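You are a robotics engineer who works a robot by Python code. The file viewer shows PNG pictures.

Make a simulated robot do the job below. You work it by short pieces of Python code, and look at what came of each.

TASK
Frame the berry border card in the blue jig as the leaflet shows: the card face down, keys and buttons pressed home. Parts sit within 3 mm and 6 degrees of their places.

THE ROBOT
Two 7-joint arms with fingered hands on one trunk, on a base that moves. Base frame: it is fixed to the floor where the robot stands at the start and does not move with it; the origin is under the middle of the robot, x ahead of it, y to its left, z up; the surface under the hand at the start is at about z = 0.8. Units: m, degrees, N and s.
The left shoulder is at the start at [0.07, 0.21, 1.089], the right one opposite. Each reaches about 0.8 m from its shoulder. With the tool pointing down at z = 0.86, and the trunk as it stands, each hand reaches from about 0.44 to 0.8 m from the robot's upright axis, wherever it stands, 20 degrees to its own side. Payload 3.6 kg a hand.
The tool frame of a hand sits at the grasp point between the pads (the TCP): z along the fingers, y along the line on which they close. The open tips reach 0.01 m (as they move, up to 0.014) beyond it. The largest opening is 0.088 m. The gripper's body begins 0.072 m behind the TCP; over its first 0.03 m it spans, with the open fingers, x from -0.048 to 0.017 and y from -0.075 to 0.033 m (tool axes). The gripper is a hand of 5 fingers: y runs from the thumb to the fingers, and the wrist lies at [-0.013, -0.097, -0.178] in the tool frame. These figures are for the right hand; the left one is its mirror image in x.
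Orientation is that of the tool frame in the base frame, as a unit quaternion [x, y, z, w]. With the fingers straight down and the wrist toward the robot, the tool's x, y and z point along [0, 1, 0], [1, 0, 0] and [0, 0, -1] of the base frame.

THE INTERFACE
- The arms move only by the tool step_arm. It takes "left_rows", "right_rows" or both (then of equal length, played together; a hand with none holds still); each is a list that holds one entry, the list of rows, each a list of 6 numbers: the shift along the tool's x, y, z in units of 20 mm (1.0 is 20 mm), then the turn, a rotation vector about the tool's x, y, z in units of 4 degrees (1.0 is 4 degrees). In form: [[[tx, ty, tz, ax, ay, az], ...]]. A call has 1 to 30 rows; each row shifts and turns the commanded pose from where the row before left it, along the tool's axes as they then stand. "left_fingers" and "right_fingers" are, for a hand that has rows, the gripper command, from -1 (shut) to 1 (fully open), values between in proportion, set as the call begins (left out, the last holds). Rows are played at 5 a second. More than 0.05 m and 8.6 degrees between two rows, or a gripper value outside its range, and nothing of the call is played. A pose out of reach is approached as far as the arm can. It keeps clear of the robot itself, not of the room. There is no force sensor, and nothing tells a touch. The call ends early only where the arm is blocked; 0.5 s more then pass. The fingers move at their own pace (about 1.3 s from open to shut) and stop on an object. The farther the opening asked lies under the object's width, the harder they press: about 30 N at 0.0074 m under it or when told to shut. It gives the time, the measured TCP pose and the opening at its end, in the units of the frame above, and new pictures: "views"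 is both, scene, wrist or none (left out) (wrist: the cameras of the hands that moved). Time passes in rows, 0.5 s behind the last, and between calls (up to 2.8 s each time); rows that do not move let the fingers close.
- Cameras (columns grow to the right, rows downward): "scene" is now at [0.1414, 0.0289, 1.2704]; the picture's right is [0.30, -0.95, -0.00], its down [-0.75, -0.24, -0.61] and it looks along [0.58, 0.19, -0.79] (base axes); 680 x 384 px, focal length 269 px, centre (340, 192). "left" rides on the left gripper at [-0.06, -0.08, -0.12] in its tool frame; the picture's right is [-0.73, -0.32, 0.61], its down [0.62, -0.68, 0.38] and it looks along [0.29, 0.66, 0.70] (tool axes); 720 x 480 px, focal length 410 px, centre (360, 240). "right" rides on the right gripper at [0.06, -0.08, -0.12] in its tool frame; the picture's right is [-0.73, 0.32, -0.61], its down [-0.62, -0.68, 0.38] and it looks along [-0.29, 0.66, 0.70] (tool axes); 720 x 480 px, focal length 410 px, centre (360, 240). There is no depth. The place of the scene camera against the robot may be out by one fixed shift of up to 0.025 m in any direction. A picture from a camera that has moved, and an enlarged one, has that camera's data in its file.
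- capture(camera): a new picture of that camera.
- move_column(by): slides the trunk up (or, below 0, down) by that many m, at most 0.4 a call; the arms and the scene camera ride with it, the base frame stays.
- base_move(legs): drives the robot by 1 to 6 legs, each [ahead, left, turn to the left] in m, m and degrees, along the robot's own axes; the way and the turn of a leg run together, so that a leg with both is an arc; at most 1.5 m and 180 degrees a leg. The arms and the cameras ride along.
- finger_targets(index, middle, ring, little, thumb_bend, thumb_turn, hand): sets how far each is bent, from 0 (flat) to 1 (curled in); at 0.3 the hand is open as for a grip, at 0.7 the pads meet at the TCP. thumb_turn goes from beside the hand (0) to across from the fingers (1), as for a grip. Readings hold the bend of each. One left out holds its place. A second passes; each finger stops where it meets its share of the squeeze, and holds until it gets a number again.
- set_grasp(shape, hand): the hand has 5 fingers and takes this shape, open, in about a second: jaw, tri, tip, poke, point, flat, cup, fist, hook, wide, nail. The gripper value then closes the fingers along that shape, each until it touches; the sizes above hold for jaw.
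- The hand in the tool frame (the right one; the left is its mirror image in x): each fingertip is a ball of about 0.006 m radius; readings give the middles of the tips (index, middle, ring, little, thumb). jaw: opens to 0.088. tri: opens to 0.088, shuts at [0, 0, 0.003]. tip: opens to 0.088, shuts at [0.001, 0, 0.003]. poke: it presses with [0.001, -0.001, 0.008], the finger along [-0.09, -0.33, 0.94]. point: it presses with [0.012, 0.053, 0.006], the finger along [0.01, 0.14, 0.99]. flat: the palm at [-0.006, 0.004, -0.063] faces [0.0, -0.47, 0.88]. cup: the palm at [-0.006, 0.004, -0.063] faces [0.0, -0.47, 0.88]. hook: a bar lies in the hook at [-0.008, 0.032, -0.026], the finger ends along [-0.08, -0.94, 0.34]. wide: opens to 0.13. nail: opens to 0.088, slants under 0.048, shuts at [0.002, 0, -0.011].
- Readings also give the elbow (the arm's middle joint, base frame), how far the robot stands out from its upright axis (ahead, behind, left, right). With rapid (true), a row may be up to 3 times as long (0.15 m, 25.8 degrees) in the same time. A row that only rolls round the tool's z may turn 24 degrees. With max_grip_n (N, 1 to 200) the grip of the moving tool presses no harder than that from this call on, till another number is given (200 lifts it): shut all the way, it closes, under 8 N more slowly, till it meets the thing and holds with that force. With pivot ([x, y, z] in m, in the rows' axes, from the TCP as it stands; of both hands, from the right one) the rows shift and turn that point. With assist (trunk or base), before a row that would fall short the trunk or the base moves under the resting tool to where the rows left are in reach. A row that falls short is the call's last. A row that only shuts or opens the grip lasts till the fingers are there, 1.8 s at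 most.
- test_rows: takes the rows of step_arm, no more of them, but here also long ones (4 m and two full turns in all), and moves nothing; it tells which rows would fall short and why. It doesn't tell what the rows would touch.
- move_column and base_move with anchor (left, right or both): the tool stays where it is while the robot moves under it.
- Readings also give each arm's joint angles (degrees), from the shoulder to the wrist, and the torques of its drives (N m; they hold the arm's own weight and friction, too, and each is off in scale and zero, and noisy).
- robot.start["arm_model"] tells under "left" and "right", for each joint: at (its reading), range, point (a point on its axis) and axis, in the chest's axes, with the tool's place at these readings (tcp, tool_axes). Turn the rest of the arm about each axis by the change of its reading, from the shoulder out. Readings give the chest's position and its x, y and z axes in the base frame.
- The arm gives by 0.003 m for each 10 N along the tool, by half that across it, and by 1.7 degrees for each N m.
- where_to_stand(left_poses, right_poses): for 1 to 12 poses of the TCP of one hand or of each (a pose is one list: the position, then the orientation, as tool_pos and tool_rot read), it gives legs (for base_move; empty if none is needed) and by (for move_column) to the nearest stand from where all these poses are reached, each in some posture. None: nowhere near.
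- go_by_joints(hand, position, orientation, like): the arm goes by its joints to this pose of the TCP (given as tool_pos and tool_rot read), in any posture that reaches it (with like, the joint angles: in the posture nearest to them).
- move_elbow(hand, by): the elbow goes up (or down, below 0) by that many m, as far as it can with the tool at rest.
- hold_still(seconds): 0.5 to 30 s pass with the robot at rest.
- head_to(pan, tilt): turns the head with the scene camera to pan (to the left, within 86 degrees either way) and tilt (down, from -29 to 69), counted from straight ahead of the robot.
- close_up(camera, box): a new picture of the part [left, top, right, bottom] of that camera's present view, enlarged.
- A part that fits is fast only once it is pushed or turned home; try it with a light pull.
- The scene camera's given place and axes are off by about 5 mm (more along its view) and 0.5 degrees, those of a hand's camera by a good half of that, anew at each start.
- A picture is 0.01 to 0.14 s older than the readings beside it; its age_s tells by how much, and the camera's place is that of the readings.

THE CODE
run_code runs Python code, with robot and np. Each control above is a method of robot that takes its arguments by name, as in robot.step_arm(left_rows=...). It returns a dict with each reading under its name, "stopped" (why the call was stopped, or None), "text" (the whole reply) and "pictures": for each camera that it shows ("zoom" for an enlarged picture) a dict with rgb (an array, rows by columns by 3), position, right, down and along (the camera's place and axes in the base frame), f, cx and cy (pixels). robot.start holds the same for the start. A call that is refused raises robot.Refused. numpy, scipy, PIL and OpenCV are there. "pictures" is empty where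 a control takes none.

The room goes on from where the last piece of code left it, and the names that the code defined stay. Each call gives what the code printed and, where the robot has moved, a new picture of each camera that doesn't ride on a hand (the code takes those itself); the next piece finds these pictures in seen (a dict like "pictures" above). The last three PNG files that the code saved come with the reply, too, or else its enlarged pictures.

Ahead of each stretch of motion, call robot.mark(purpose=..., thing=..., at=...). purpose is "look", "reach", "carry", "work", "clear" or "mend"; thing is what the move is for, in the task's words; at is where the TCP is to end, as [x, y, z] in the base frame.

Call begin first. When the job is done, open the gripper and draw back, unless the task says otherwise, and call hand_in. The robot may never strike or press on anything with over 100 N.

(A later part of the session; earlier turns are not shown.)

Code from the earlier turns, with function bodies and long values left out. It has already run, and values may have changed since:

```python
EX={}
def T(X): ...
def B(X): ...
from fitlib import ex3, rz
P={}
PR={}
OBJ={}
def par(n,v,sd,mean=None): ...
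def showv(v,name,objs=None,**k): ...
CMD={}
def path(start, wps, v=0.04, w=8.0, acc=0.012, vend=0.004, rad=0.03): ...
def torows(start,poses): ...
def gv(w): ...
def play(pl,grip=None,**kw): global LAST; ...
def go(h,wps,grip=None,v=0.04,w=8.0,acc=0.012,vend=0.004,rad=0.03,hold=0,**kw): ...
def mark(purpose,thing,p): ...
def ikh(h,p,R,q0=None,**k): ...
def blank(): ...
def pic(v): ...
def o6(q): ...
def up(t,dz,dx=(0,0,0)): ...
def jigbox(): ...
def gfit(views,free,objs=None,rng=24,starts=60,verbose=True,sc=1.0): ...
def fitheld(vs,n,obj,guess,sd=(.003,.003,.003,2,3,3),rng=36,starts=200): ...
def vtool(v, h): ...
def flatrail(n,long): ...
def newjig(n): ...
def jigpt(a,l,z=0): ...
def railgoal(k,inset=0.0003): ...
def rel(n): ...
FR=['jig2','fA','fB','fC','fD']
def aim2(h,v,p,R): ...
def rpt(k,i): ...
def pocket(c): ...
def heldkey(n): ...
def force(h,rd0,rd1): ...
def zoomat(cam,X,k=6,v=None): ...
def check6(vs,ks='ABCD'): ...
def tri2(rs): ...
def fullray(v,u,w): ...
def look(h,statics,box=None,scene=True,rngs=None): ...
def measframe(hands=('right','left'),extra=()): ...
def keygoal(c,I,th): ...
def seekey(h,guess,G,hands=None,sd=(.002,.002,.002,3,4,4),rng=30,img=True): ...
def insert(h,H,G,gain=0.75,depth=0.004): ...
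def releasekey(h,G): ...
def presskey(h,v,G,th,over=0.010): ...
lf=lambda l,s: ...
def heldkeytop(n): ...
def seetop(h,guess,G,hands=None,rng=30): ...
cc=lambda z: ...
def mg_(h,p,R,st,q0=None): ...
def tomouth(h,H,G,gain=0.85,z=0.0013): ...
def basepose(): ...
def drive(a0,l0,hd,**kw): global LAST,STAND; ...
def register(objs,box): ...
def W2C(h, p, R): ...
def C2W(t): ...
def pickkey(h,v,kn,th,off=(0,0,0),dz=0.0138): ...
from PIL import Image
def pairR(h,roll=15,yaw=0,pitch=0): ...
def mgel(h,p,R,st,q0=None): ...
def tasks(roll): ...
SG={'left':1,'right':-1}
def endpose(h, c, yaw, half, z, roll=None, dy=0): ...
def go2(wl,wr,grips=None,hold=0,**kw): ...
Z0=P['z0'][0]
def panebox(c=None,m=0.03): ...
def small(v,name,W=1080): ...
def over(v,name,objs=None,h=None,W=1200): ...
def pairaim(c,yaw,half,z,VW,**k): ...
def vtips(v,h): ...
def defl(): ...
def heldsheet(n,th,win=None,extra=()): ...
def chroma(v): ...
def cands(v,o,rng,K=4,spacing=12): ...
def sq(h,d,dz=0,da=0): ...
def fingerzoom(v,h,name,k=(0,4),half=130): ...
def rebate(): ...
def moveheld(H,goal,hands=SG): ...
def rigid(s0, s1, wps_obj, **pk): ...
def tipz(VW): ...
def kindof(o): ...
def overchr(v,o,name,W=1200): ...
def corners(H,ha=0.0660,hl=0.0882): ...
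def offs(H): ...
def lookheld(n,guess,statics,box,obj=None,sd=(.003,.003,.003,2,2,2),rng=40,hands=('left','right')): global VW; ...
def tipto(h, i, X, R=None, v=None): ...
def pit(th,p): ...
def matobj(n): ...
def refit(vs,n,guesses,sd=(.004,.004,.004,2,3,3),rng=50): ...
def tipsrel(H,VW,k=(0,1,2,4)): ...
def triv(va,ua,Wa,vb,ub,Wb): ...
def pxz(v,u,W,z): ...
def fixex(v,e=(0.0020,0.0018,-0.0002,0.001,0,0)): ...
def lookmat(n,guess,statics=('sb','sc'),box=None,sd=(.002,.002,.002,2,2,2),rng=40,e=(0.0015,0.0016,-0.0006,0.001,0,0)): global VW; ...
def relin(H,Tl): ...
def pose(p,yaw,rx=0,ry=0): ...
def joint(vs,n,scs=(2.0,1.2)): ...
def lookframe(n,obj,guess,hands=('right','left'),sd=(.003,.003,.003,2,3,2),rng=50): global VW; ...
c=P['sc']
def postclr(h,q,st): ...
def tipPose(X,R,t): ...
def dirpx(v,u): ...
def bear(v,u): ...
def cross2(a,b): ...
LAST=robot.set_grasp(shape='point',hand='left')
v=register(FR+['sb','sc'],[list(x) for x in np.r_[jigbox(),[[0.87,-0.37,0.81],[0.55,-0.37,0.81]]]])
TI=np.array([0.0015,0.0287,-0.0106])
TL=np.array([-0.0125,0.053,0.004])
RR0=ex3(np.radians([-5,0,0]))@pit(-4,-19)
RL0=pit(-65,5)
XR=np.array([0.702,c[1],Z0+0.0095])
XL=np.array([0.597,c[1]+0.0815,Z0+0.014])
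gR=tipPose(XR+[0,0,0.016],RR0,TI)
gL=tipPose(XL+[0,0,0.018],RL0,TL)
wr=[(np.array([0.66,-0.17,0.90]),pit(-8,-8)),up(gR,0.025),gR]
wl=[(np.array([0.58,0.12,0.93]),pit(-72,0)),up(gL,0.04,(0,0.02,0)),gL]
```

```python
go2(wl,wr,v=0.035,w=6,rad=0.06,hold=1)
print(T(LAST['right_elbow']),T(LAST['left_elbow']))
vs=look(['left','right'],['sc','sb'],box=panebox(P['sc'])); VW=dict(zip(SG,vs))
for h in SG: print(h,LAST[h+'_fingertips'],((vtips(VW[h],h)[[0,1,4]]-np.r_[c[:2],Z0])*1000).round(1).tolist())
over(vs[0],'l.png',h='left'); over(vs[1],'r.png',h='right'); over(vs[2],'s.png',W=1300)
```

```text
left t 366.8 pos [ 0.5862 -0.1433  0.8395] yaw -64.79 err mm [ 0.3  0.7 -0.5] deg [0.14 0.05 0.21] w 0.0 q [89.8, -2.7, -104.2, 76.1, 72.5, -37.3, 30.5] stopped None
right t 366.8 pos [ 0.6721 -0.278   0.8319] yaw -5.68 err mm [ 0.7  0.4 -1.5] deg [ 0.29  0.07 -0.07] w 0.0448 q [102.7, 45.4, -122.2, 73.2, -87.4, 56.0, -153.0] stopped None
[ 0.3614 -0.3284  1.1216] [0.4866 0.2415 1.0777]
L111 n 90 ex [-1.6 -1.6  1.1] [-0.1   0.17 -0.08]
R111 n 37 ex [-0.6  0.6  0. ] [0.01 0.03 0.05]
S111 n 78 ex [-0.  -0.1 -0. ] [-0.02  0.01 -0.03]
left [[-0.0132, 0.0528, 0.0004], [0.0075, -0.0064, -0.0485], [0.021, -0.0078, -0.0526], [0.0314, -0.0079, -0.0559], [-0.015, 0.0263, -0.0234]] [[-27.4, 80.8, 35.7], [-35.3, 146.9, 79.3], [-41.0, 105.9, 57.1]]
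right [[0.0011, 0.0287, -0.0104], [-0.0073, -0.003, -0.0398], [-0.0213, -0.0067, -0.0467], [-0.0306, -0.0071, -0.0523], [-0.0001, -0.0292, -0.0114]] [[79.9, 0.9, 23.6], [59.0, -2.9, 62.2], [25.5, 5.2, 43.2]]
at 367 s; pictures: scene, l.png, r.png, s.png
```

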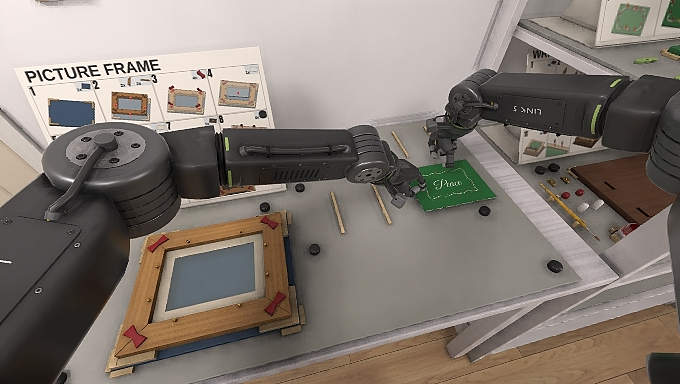

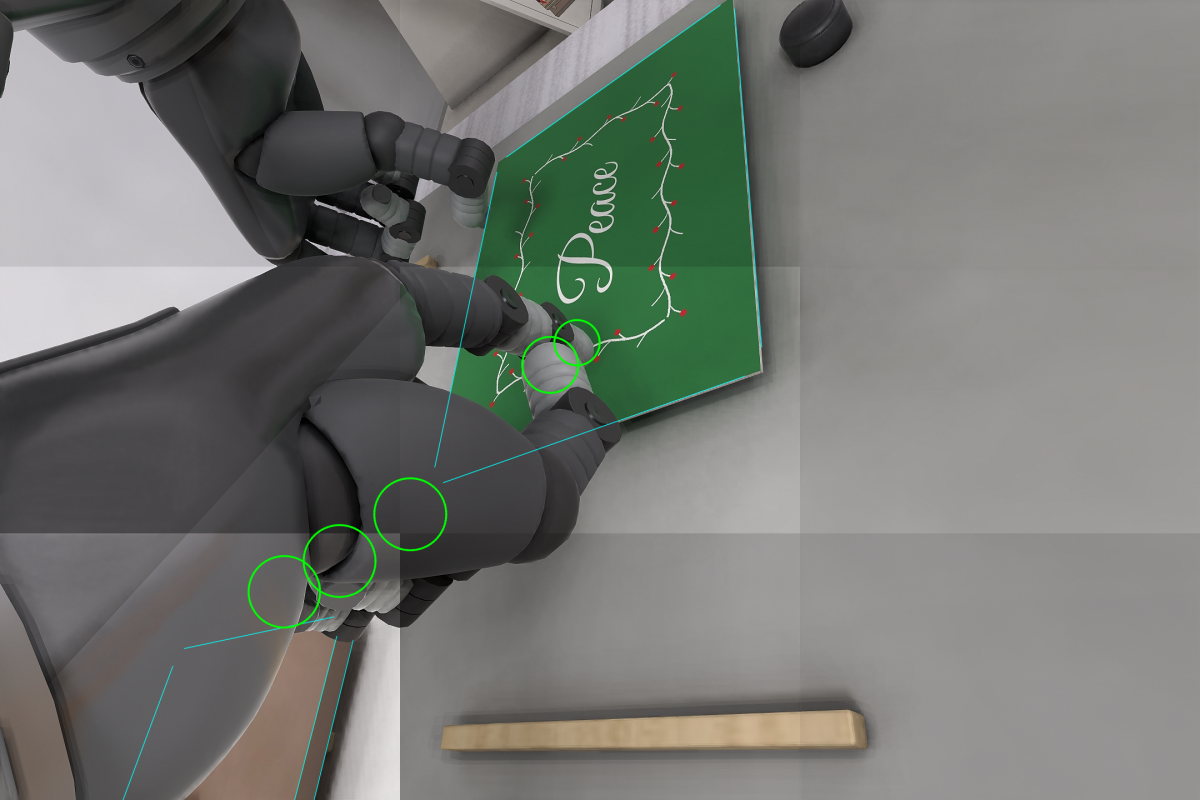

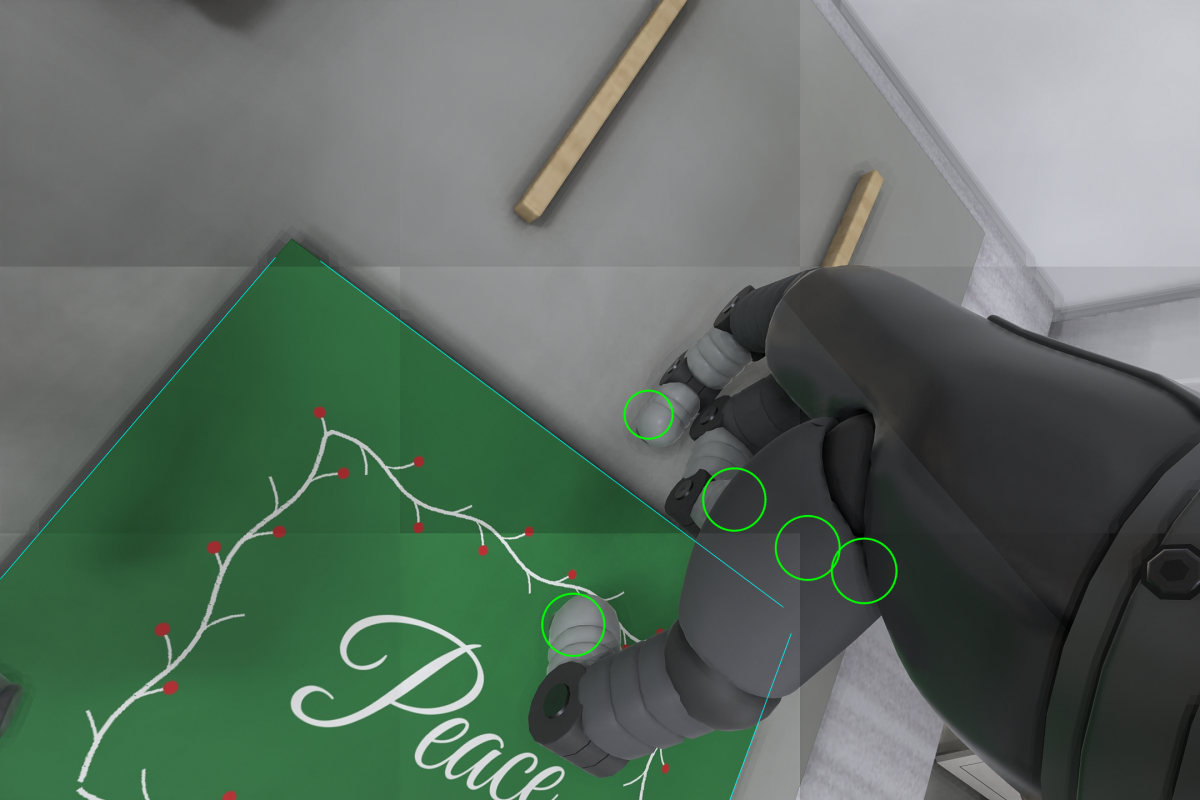

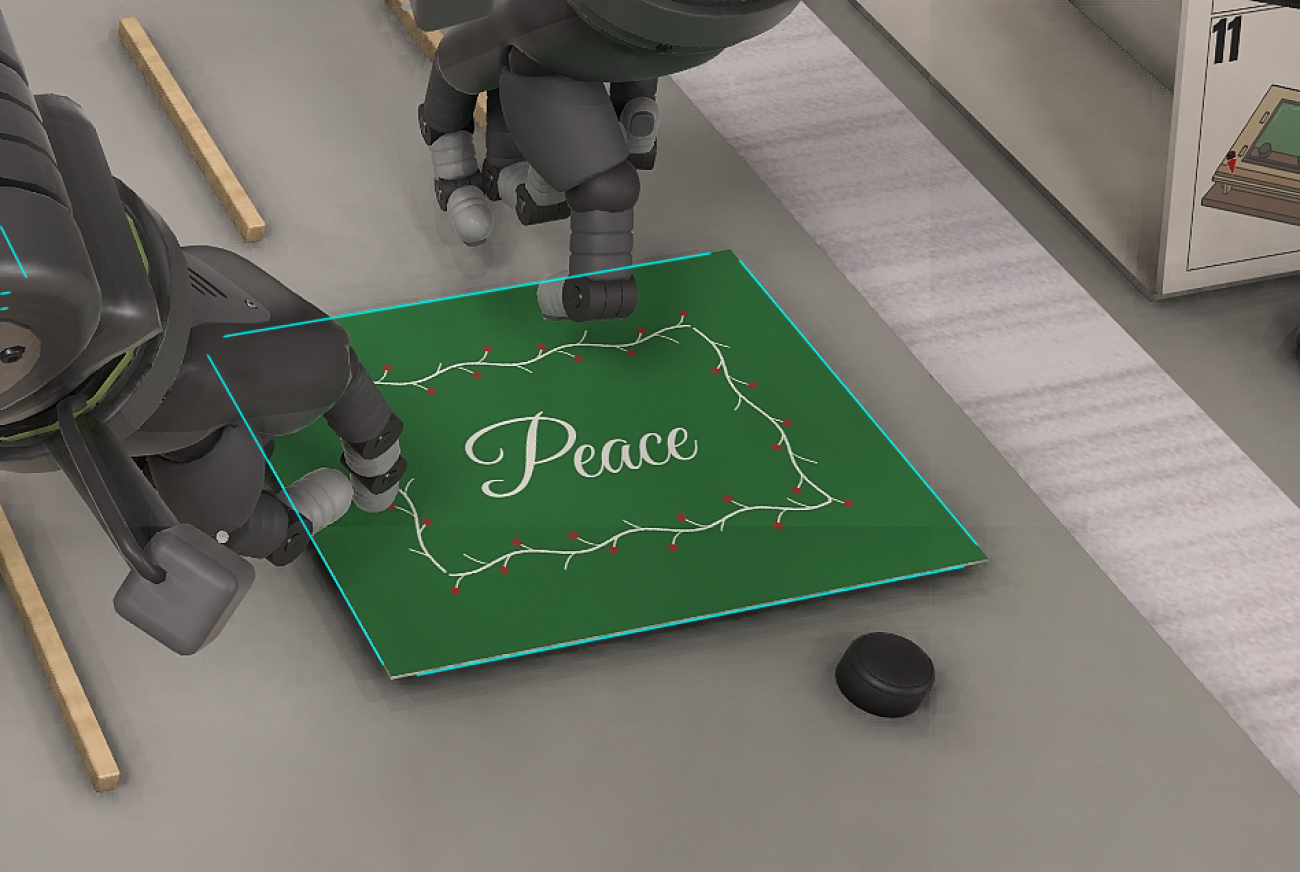

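```python
mark('work','berry card',[0.66,-0.279,0.815])
TI=np.array(LAST['right_fingertips'][0]); RR0=ex3(np.radians([-5,0,0]))@pit(-4,-22)
gR=aim2('right',VW['right'],*tipPose([0.6995,c[1],Z0+0.0082],RR0,TI))
gL=up(CMD['left'],-0.0282,(0.0005,0.0005,0))
go2([up(gL,0.008),gL+(0.002,)],[up(gR,0.005),gR+(0.002,)],v=0.007,acc=0.003,vend=0.001,rad=0.002,hold=1)
def cardobj(n): return heldsheet(n,0.0012,extra=OBJ['sc'][2:])
def lookcard(n,guess,statics=('sb',),sd=(.002,.002,.003,1.5,3,3),rng=50,box=None,E=None,hands=('left','right')):
    global VW
    vs=look(list(hands),list(statics),box=box or panebox(P['sc'],0.04)); VW=dict(zip(hands,vs))
    for h in hands:
        e=(E or EX)[h]; PR['ex_'+VW[h]]=(e.copy(),np.array([.001]*3+[.0015]*3)); P['ex_'+VW[h]]=e.copy()
    fitheld(vs,n,cardobj(n),guess,sd=sd,rng=rng)
    for sc in(2,1.2): gfit(vs,[n]+['ex_'+v for v in vs[:-1]],None,int(12*sc),60,sc=sc,verbose=sc<2)
    H=o6(P[n]); print(P[n].round(4),'corner z',((corners(H)[:,2]-Z0)*1000).round(1)); tipsrel(H,VW,(0,4)); return vs,H
EX={h:P['ex_'+VW[h]].copy() for h in SG}
vs,H=lookcard('cd1',pose([c[0],c[1],Z0+0.016],0.1,-10,0))
over(vs[0],'l.png',h='left'); over(vs[1],'r.png',h='right'); over(vs[2],'s.png',W=1300)
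```

```text
left t 369.2 pos [ 0.5859 -0.1444  0.8116] yaw -65.04 err mm [-0.4 -0.9 -0.2] deg [-0.09  0.01 -0.04] w 0.0807 q [77.7, -1.8, -93.4, 74.2, 62.5, -44.2, 24.7] stopped None
right t 369.2 pos [ 0.6676 -0.2811  0.8194] yaw -5.59 err mm [ 0.2 -1.9 -0.1] deg [ 0.34 -0.28  0.25] w 0.0448 q [100.6, 44.1, -121.9, 70.5, -85.4, 57.1, -155.2] stopped None
L112 n 5 ex [-0.8 -0.  -0.5] [-0.   -0.01  0.  ]
no edges
R112 n 0 ex [0. 0. 0.] [0. 0. 0.]
S112 n 6 ex [-0.1  0.  -0.1] [ 0.02  0.06 -0.01]
L112.cd1:40/52(0.5) R112.cd1:31/36(0.3) S112.cd1:60/74(0.5)
cd1 [  0.6233  -0.2778   0.8276   0.2732 -11.2045  -0.6323] sd [0.0001 0.     0.0001 0.0439 0.0443 0.0634] vs guess [-0.4   1.16  2.94  0.17 -1.2  -0.63]
L112.sb:6/7(0.6) L112.cd1:48/50(0.1) R112.cd1:34/37(0.2) S112.sb:5/7(0.5) S112.cd1:71/83(0.4)
[  0.6225  -0.2778   0.8267  -0.0189 -11.6251   0.0997] corner z [ 0.1 35.7 35.9  0.4]
left [[-24.8, 80.6, 6.3], [-40.9, 100.0, 31.5]] z [ 8.  28.8]
right [[75.3, -1.9, -9.0], [21.9, -2.3, 13.4]] z [ 9.5 31.6]
at 369 s; pictures: scene, l.png, r.png, s.png
```

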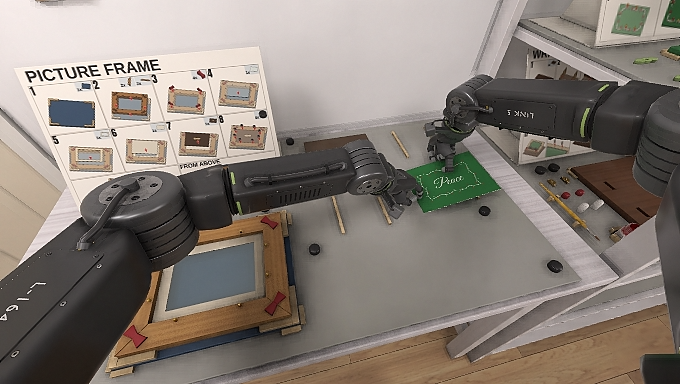

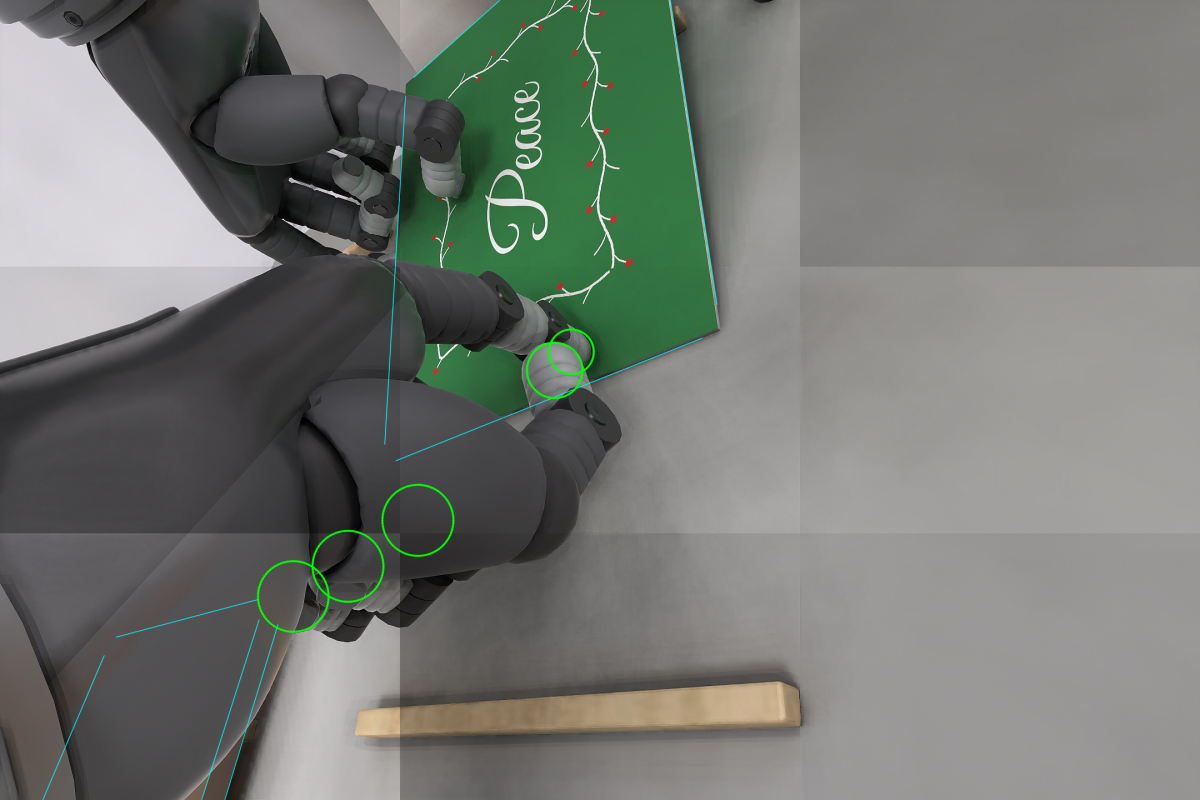

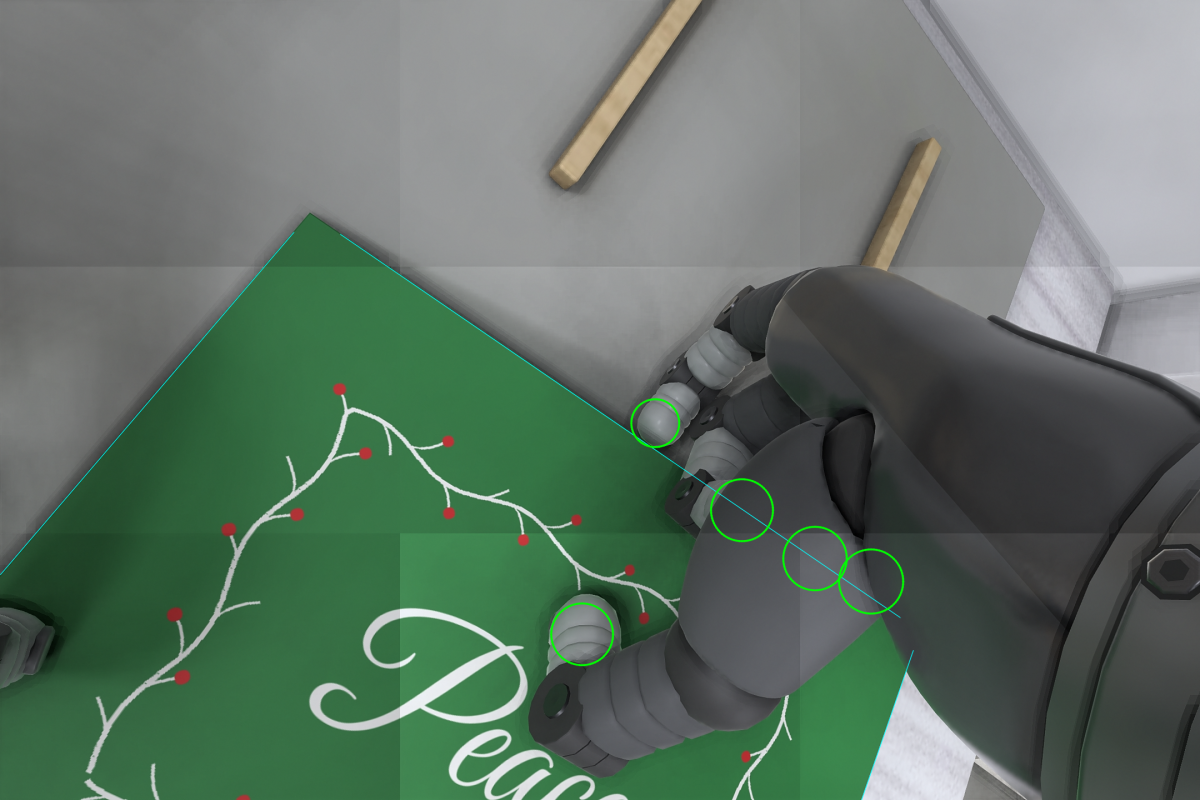

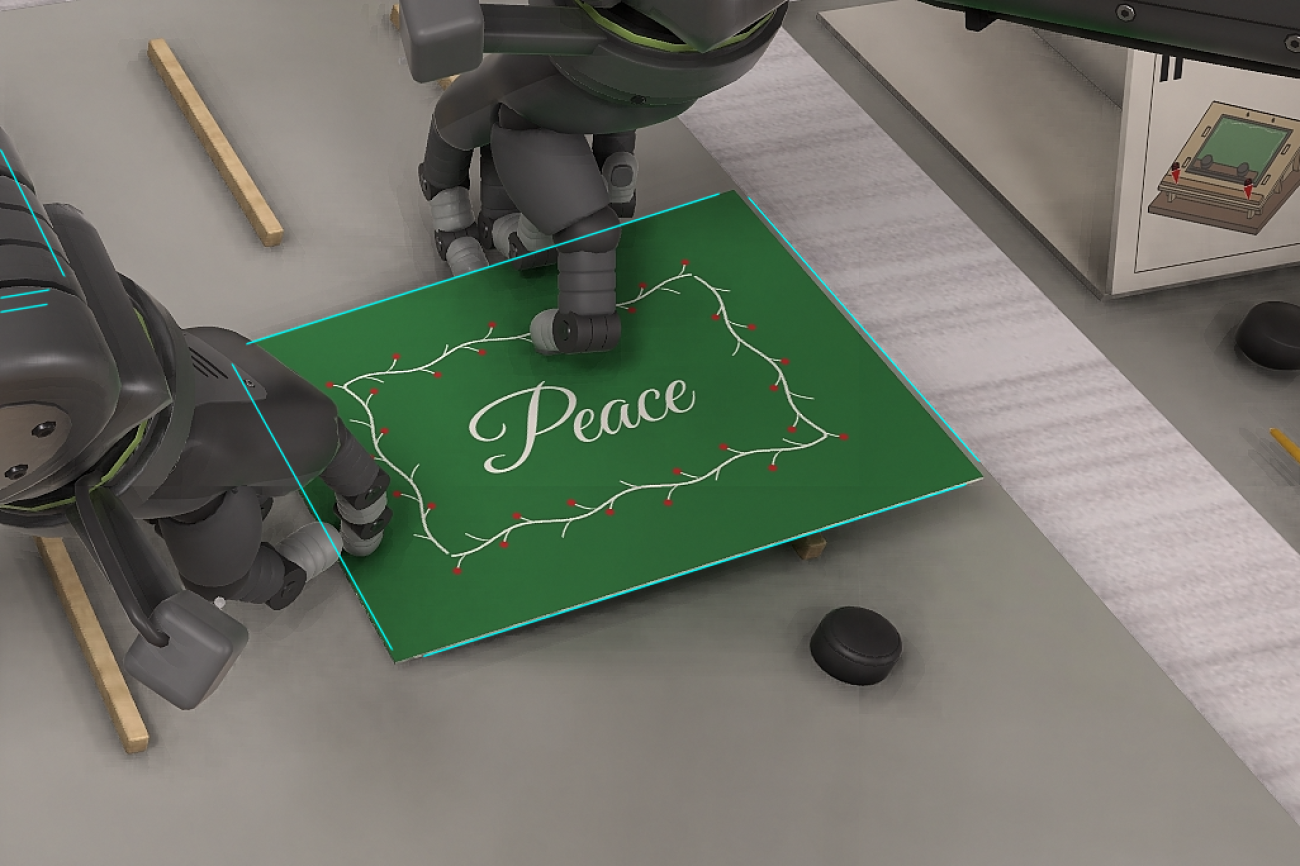

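```python
go('right',[up(CMD['right'],-0.0010,(-0.0185,0.0022,0))],v=0.004,acc=0.002,vend=0.0015,hold=1)
vs,H=lookcard('cd2',H)
over(vs[0],'l.png',h='left'); over(vs[1],'r.png',h='right')
```

```text
right t 371.1 pos [ 0.6497 -0.2767  0.8174] yaw -5.59 err mm [ 0.8  0.3 -1.1] deg [ 0.34 -0.28  0.25] w 0.0436 q [102.3, 47.3, -123.0, 77.0, -88.2, 56.8, -151.5] stopped None
L113 n 7 ex [ 0.1  0.  -0.3] [-0.01  0.05  0.  ]
no edges
R113 n 0 ex [0. 0. 0.] [0. 0. 0.]
S113 n 8 ex [-0.1  0.4 -0.3] [0.14 0.11 0.1 ]
L113.cd2:40/57(0.8) R113.cd2:37/42(0.4) S113.cd2:37/52(0.6)
cd2 [ 0.6223 -0.2781  0.8233 -0.3693 -7.1135 -0.5493] sd [0.0001 0.     0.0001 0.043  0.039  0.0557] vs guess [-0.21 -0.27 -3.4  -0.35  4.51 -0.65]
L113.sb:5/7(0.6) L113.cd2:47/54(0.3) R113.cd2:38/41(0.4) S113.sb:6/10(0.8) S113.cd2:74/80(0.4)
[ 0.6214 -0.2739  0.8239  0.0051 -6.2374 -0.5311] corner z [ 6.3 25.5 24.2  5.1]
left [[-25.2, 78.0, 2.3], [-39.7, 100.1, 25.4]] z [ 8.8 29.3]
right [[59.3, 0.9, -9.5], [6.5, 2.8, 14.2]] z [ 6.2 29.1]
at 371 s; pictures: scene, l.png, r.png
```

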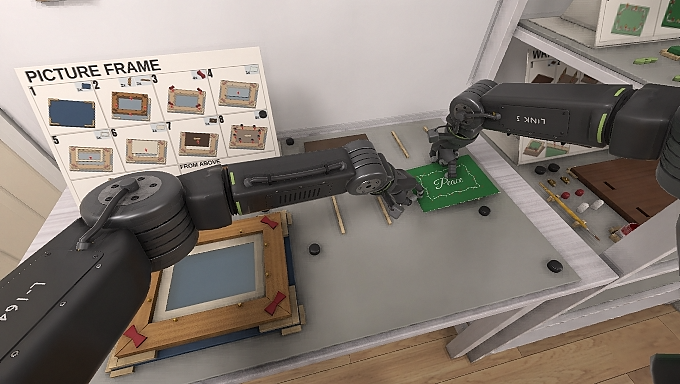

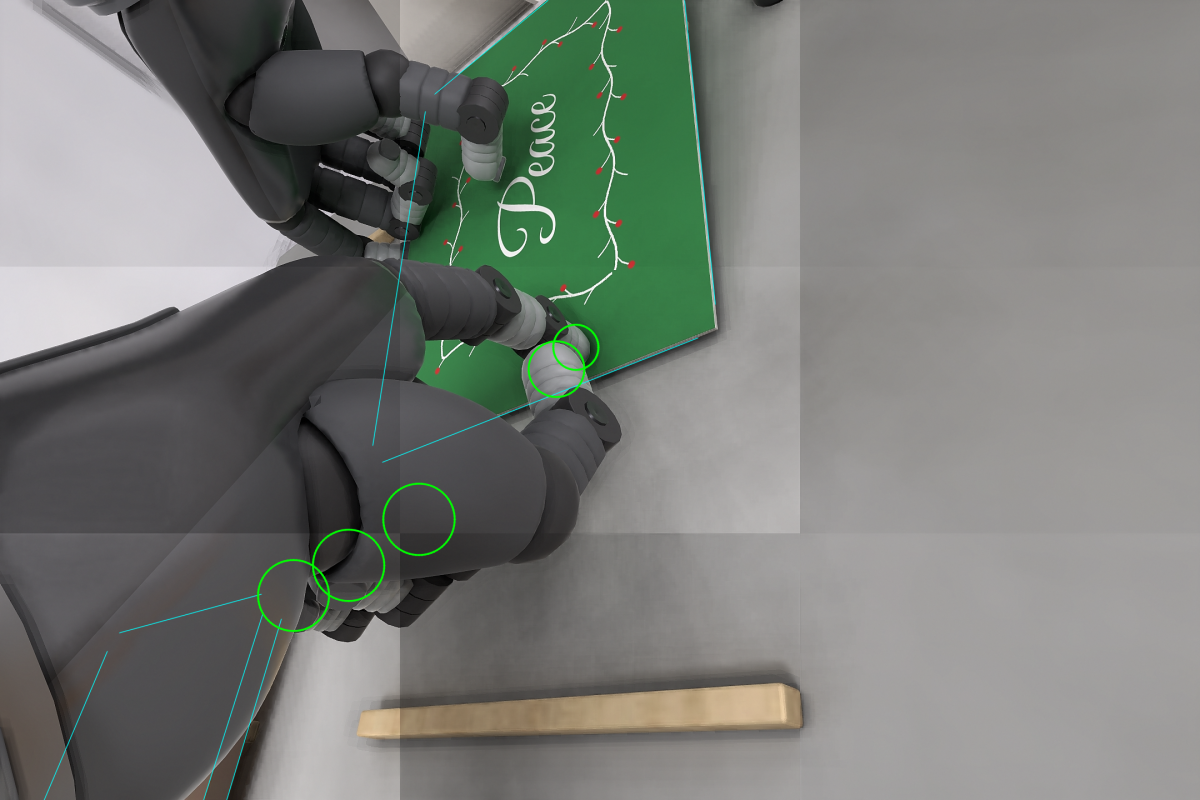

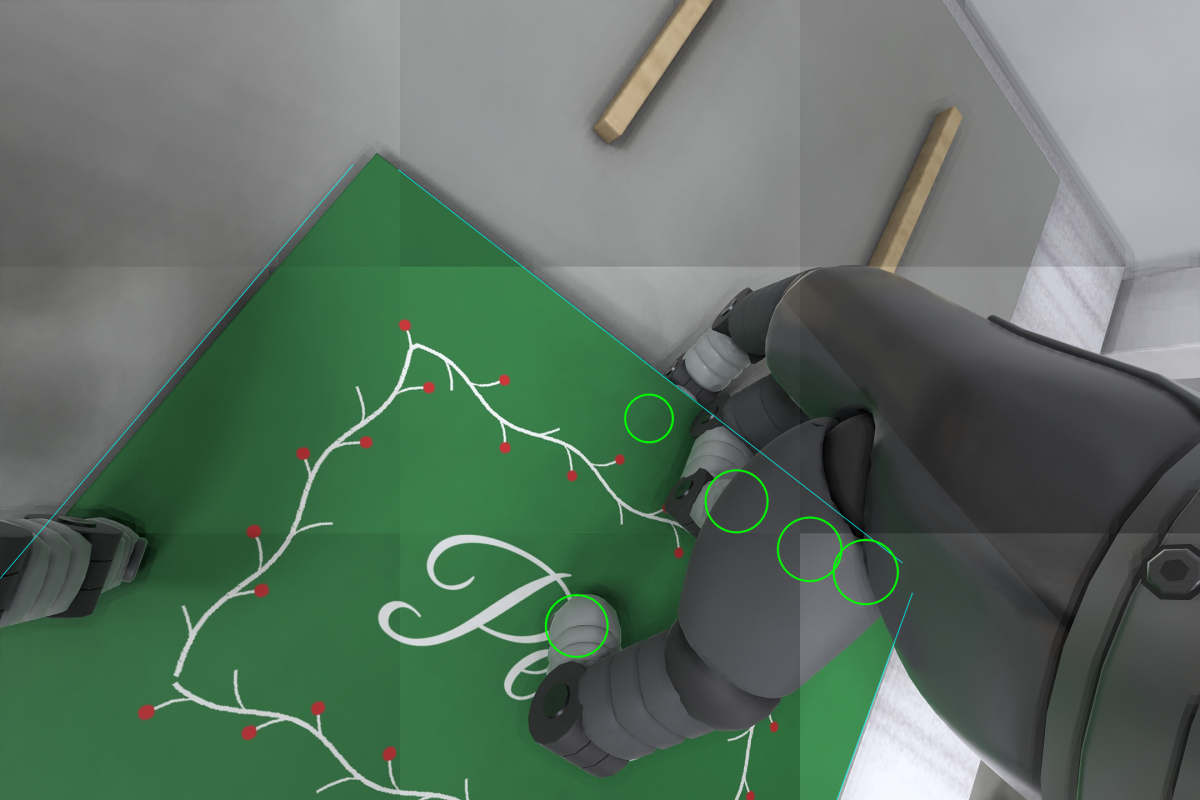

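```python
for h in SG:
    e=EX[h]; PR['ex_'+VW[h]]=(e.copy(),np.array([.001]*3+[.0015]*3)); P['ex_'+VW[h]]=e.copy()
PR['ex_'+vs[2]]=(np.zeros(6),np.array([.0002]*3+[.0005]*3)); P['ex_'+vs[2]]=P['ex_S111'].copy()
for g in ([0.6222,-0.2782,0.8225,0,-7.5,0],[0.6222,-0.2785,0.8215,0,-6.5,-0.5]):
    par('cd2',g,(.001,.001,.002,1,2,2)); gfit(vs,['cd2']+['ex_'+v for v in vs[:2]],['cd2'],30,300,verbose=False); gfit(vs,['cd2']+['ex_'+v for v in vs[:2]],['cd2'],10,30)
    H=o6(P['cd2']); print(P['cd2'].round(4),((corners(H)[:,2]-Z0)*1000).round(1)); tipsrel(H,VW,(0,4))
p,R=vtool(vs[1],'right')
a=zoomat('left',p+R@[0,0.015,-0.025],k=5,v=vs[0]); Image.fromarray(a['rgb']).save('a.png')
for n,ua,ub in(('mDIP',(686,490),(408,192)),('mPIP',(708,415),(398,230)),('tIP',(556,702),(478,124))):
    X,e=triv(vs[1],ua,1200,vs[0],ub,1200); print(n,((X-p)@R*1000).round(1),round(e*1000,1),'card frame',((X-H[0])@H[1]*1000).round(1))
over(vs[1],'r.png',h='right')
```

```text
L113.cd2:46/58(0.3) R113.cd2:39/42(0.5) S113.cd2:78/80(0.1)
[ 0.6223 -0.2785  0.8227 -0.2564 -6.9745 -0.0854] [ 3.5 24.9 24.7  3.3]
left [[-26.3, 80.5, 4.8], [-41.1, 102.3, 28.1]] z [ 9.1 29.5]
right [[58.2, 2.3, -7.2], [5.1, 3.6, 16.1]] z [ 6.8 29.7]
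L113.cd2:45/57(0.2) R113.cd2:40/43(0.6) S113.cd2:76/81(0.2)
[ 0.6225 -0.2786  0.8225 -0.2347 -7.0384 -0.13  ] [ 3.2 24.9 24.6  2.9]
left [[-26.5, 80.9, 5.2], [-41.3, 102.7, 28.5]] z [ 9.1 29.5]
right [[58.0, 2.2, -7.1], [5.0, 3.6, 16.3]] z [ 6.7 29.6]
mDIP [ -2.8   0.7 -28.9] 0.4 card frame [39.1 -1.4 21.2]
mPIP [ -4.1  25.4 -26.5] 0.4 card frame [61.  -3.6  9.7]
tIP [  2.5 -46.5 -18.9] 0.2 card frame [-8.   6.4 29.8]
at 371 s; pictures: a.png, r.png
```

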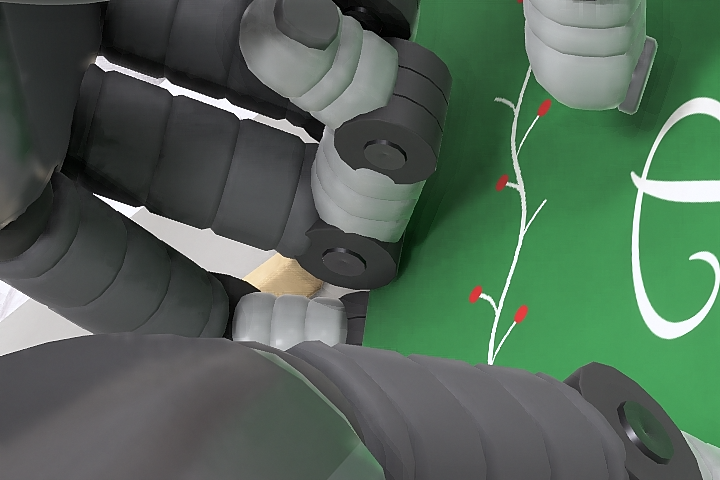

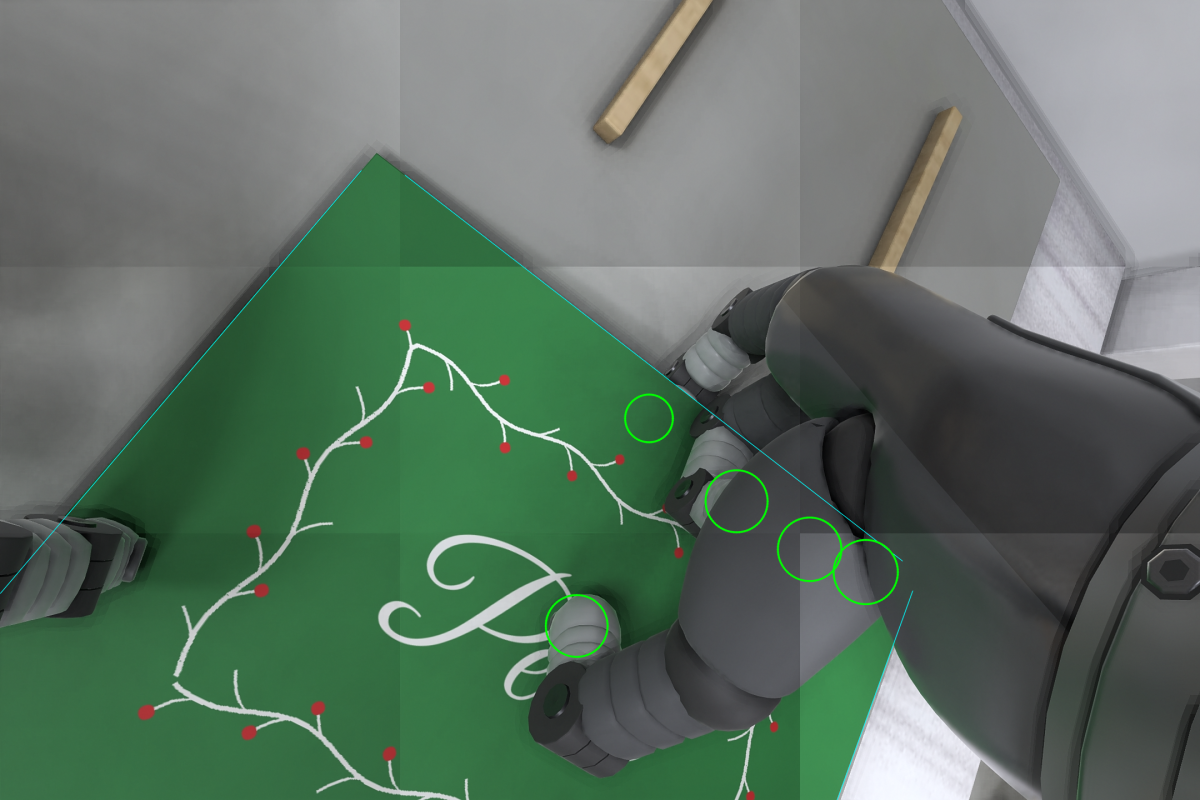

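```python
print(pxz('S112',(815,540),1300,Z0+0.0068))
p,R=vtool(vs[1],'right'); ball=vtips(vs[1],'right')[0]; print(ball,ball[2]-Z0)
def ballat(piv,phi,rho,off=0.007,l=None):
    f=np.radians(phi); return np.array([piv[0]+rho*np.cos(f)+off*np.sin(f),l,piv[1]+rho*np.sin(f)-off*np.cos(f)])
piv=(0.5565,Z0+0.0068); lc=-0.2785
wr=[(CMD['right'][0]+ballat(piv,f,0.1235,l=lc)-ball,CMD['right'][1]) for f in(10,18,25)]
b=[CMD['right']]*2+path(CMD['right'],wr,v=0.007,acc=0.002,vend=0.002)
a=path(CMD['left'],[up(CMD['left'],0.025,(0,0.006,0)),up(CMD['left'],0.065,(-0.015,0.06,0))],v=0.012,acc=0.004,vend=0.003)
play({'left':a,'right':b+[b[-1]]})
vs,H=lookcard('cd3',pose([0.5565+0.066*np.cos(np.radians(25)),lc,Z0+0.0068+0.066*np.sin(np.radians(25))],0,0,-25),sd=(.003,.002,.003,2,2,2))
over(vs[0],'l.png',h='left'); over(vs[1],'r.png',h='right'); over(vs[2],'s.png',W=1300)
```

```text
[ 0.5667 -0.3275  0.8154]
[ 0.6806 -0.2775  0.8153] 0.006684157466326779
left t 373.8 pos [ 0.5715 -0.0846  0.8752] yaw -64.89 err mm [ 0.1 -1.1 -1.6] deg [0.12 0.16 0.1 ] w 0.0807 q [83.5, 11.0, -89.0, 93.7, 64.4, -52.0, 29.2] stopped None
right t 373.8 pos [ 0.64   -0.2788  0.8639] yaw -5.59 err mm [ 0.3 -0.8 -0.6] deg [ 0.34 -0.28  0.25] w 0.0451 q [109.9, 49.7, -124.5, 81.4, -86.0, 61.5, -151.6] stopped None
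L114 n 27 ex [-1.9 -0.5 -0.4] [-0.01 -0.03 -0.05]
no edges
R114 n 0 ex [0. 0. 0.] [0. 0. 0.]
S114 n 5 ex [ 0. -0.  0.] [-0.  0.  0.]
L114.cd3:71/87(0.6) R114.cd3:27/31(0.6) S114.cd3:67/94(0.6)
cd3 [  0.6167  -0.2781   0.8486   1.4775   8.6309 -22.2231] sd [0.0001 0.     0.0001 0.042  0.0363 0.079 ] vs guess [0.4  0.37 5.32 1.48 8.63 2.78]
L114.sb:21/29(0.7) L114.cd3:80/85(0.2) R114.cd3:46/50(0.5) S114.sb:4/5(0.3) S114.cd3:89/95(0.4)
[  0.618   -0.2784   0.8471   1.4756   8.5292 -22.6602] corner z [76.5 51.   0.4 25.9]
left [[-21.0, 145.9, 21.7], [-25.9, 173.4, 42.0]] z [71.2 91.9]
right [[55.0, -3.0, -7.3], [13.5, 8.6, 32.4]] z [52.5 74.4]
at 374 s; pictures: scene, l.png, r.png, s.png
```

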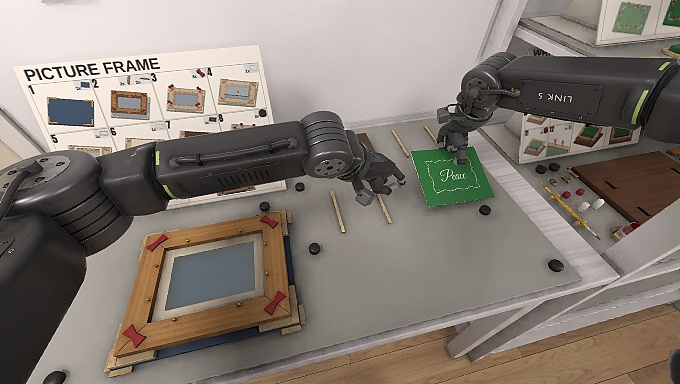

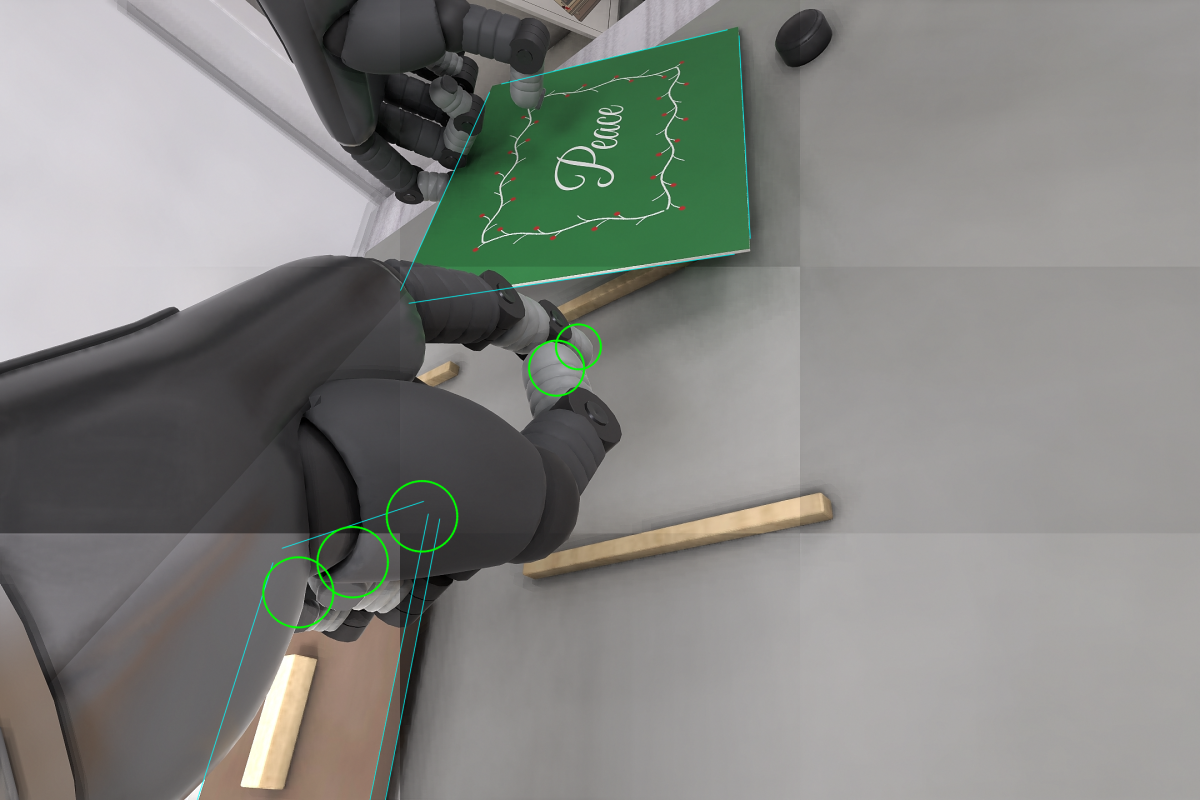

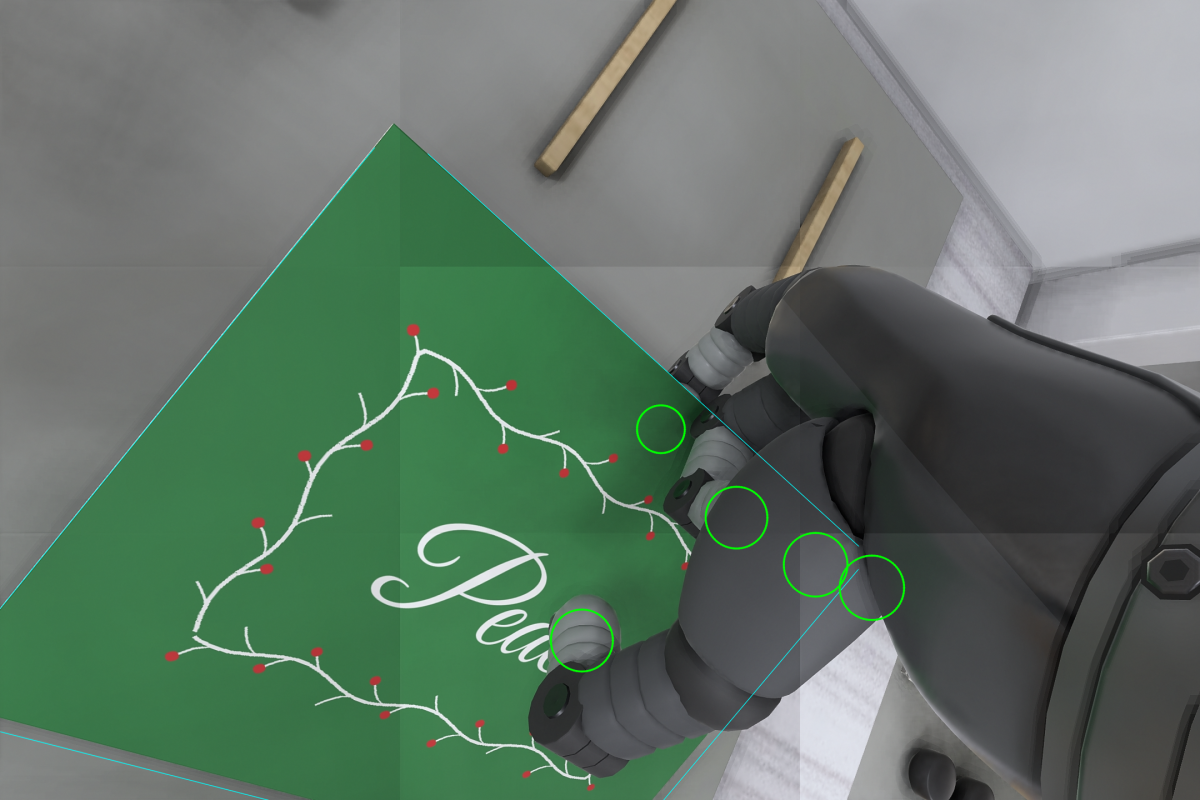

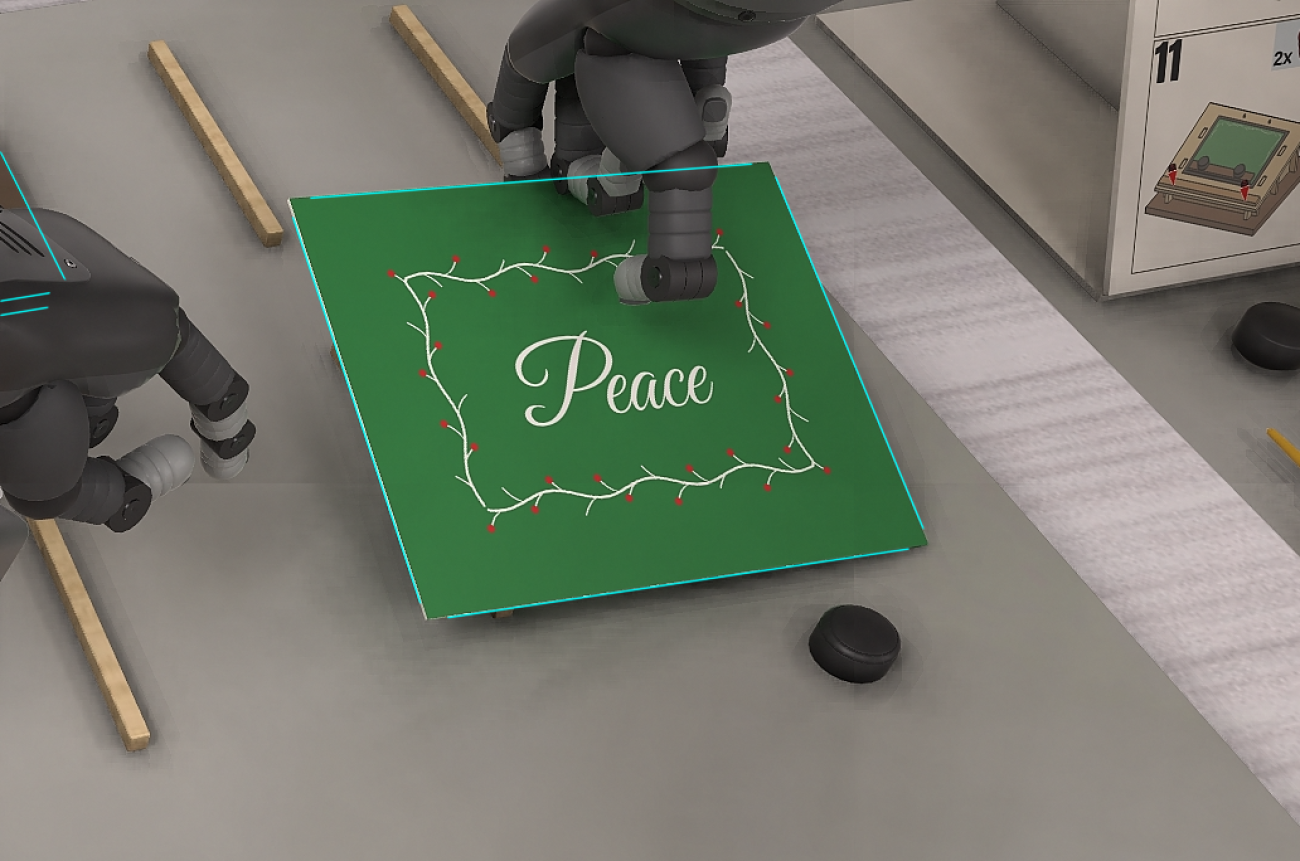

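```python
p0,R0=CMD['right']; d=np.array([0.0065,0,0.0045])
play({'right':[(p0+d*s,R0) for s in(0,0,0.1,0.25,0.45,0.65,0.85,1,1,1,1)]},{'right':-1},max_grip_n=6); print(LAST['right_fingertips'])
vs,H=lookcard('cd4',pose(H[0]+[-0.004,0,0.008],1.5,8,-31),sd=(.004,.003,.004,3,4,4),rng=70)
over(vs[0],'l.png',h='left'); over(vs[1],'r.png',h='right'); over(vs[2],'s.png',W=1300)
```

```text
right t 379.0 pos [ 0.6453 -0.2778  0.8688] yaw -5.59 err mm [-0.9  0.2 -0.2] deg [ 0.34 -0.28  0.25] w 0.0046 q [109.6, 48.6, -123.9, 79.5, -85.2, 62.1, -152.6] stopped None
[[0.0026, 0.009, -0.0104], [-0.0067, -0.0017, -0.0492], [-0.0218, -0.0034, -0.0553], [-0.0307, -0.0048, -0.0584], [0.0031, -0.0045, -0.0132]]
L115 n 26 ex [-0.7 -0.2 -0.5] [-0.04  0.09 -0.01]
no edges
R115 n 0 ex [0. 0. 0.] [0. 0. 0.]
S115 n 5 ex [ 0. -0.  0.] [-0.01 -0.   -0.01]
L115.cd4:79/85(0.4) R115.cd4:36/40(0.5) S115.cd4:56/94(0.6)
cd4 [  0.6104  -0.2722   0.8496  -2.7913   2.7012 -32.2575] sd [0.     0.     0.0001 0.0357 0.045  0.0763] vs guess [-3.59  6.19 -5.45 -4.23 -5.96 -1.43]
L115.sb:26/30(0.5) L115.cd4:82/84(0.2) R115.cd4:54/55(0.1) S115.sb:4/6(0.6) S115.cd4:93/93(0.4)
[  0.6114  -0.2718   0.8484  -2.7904   2.7647 -32.5854] corner z [79.3 71.3  0.2  8.3]
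left [[-14.9, 134.7, 39.6], [-16.6, 159.1, 63.9]] z [71.2 91.9]
right [[54.3, 0.5, -3.1], [48.6, 2.3, 9.3]] z [66.4 73.9]
at 379 s; pictures: scene, l.png, r.png, s.png
```

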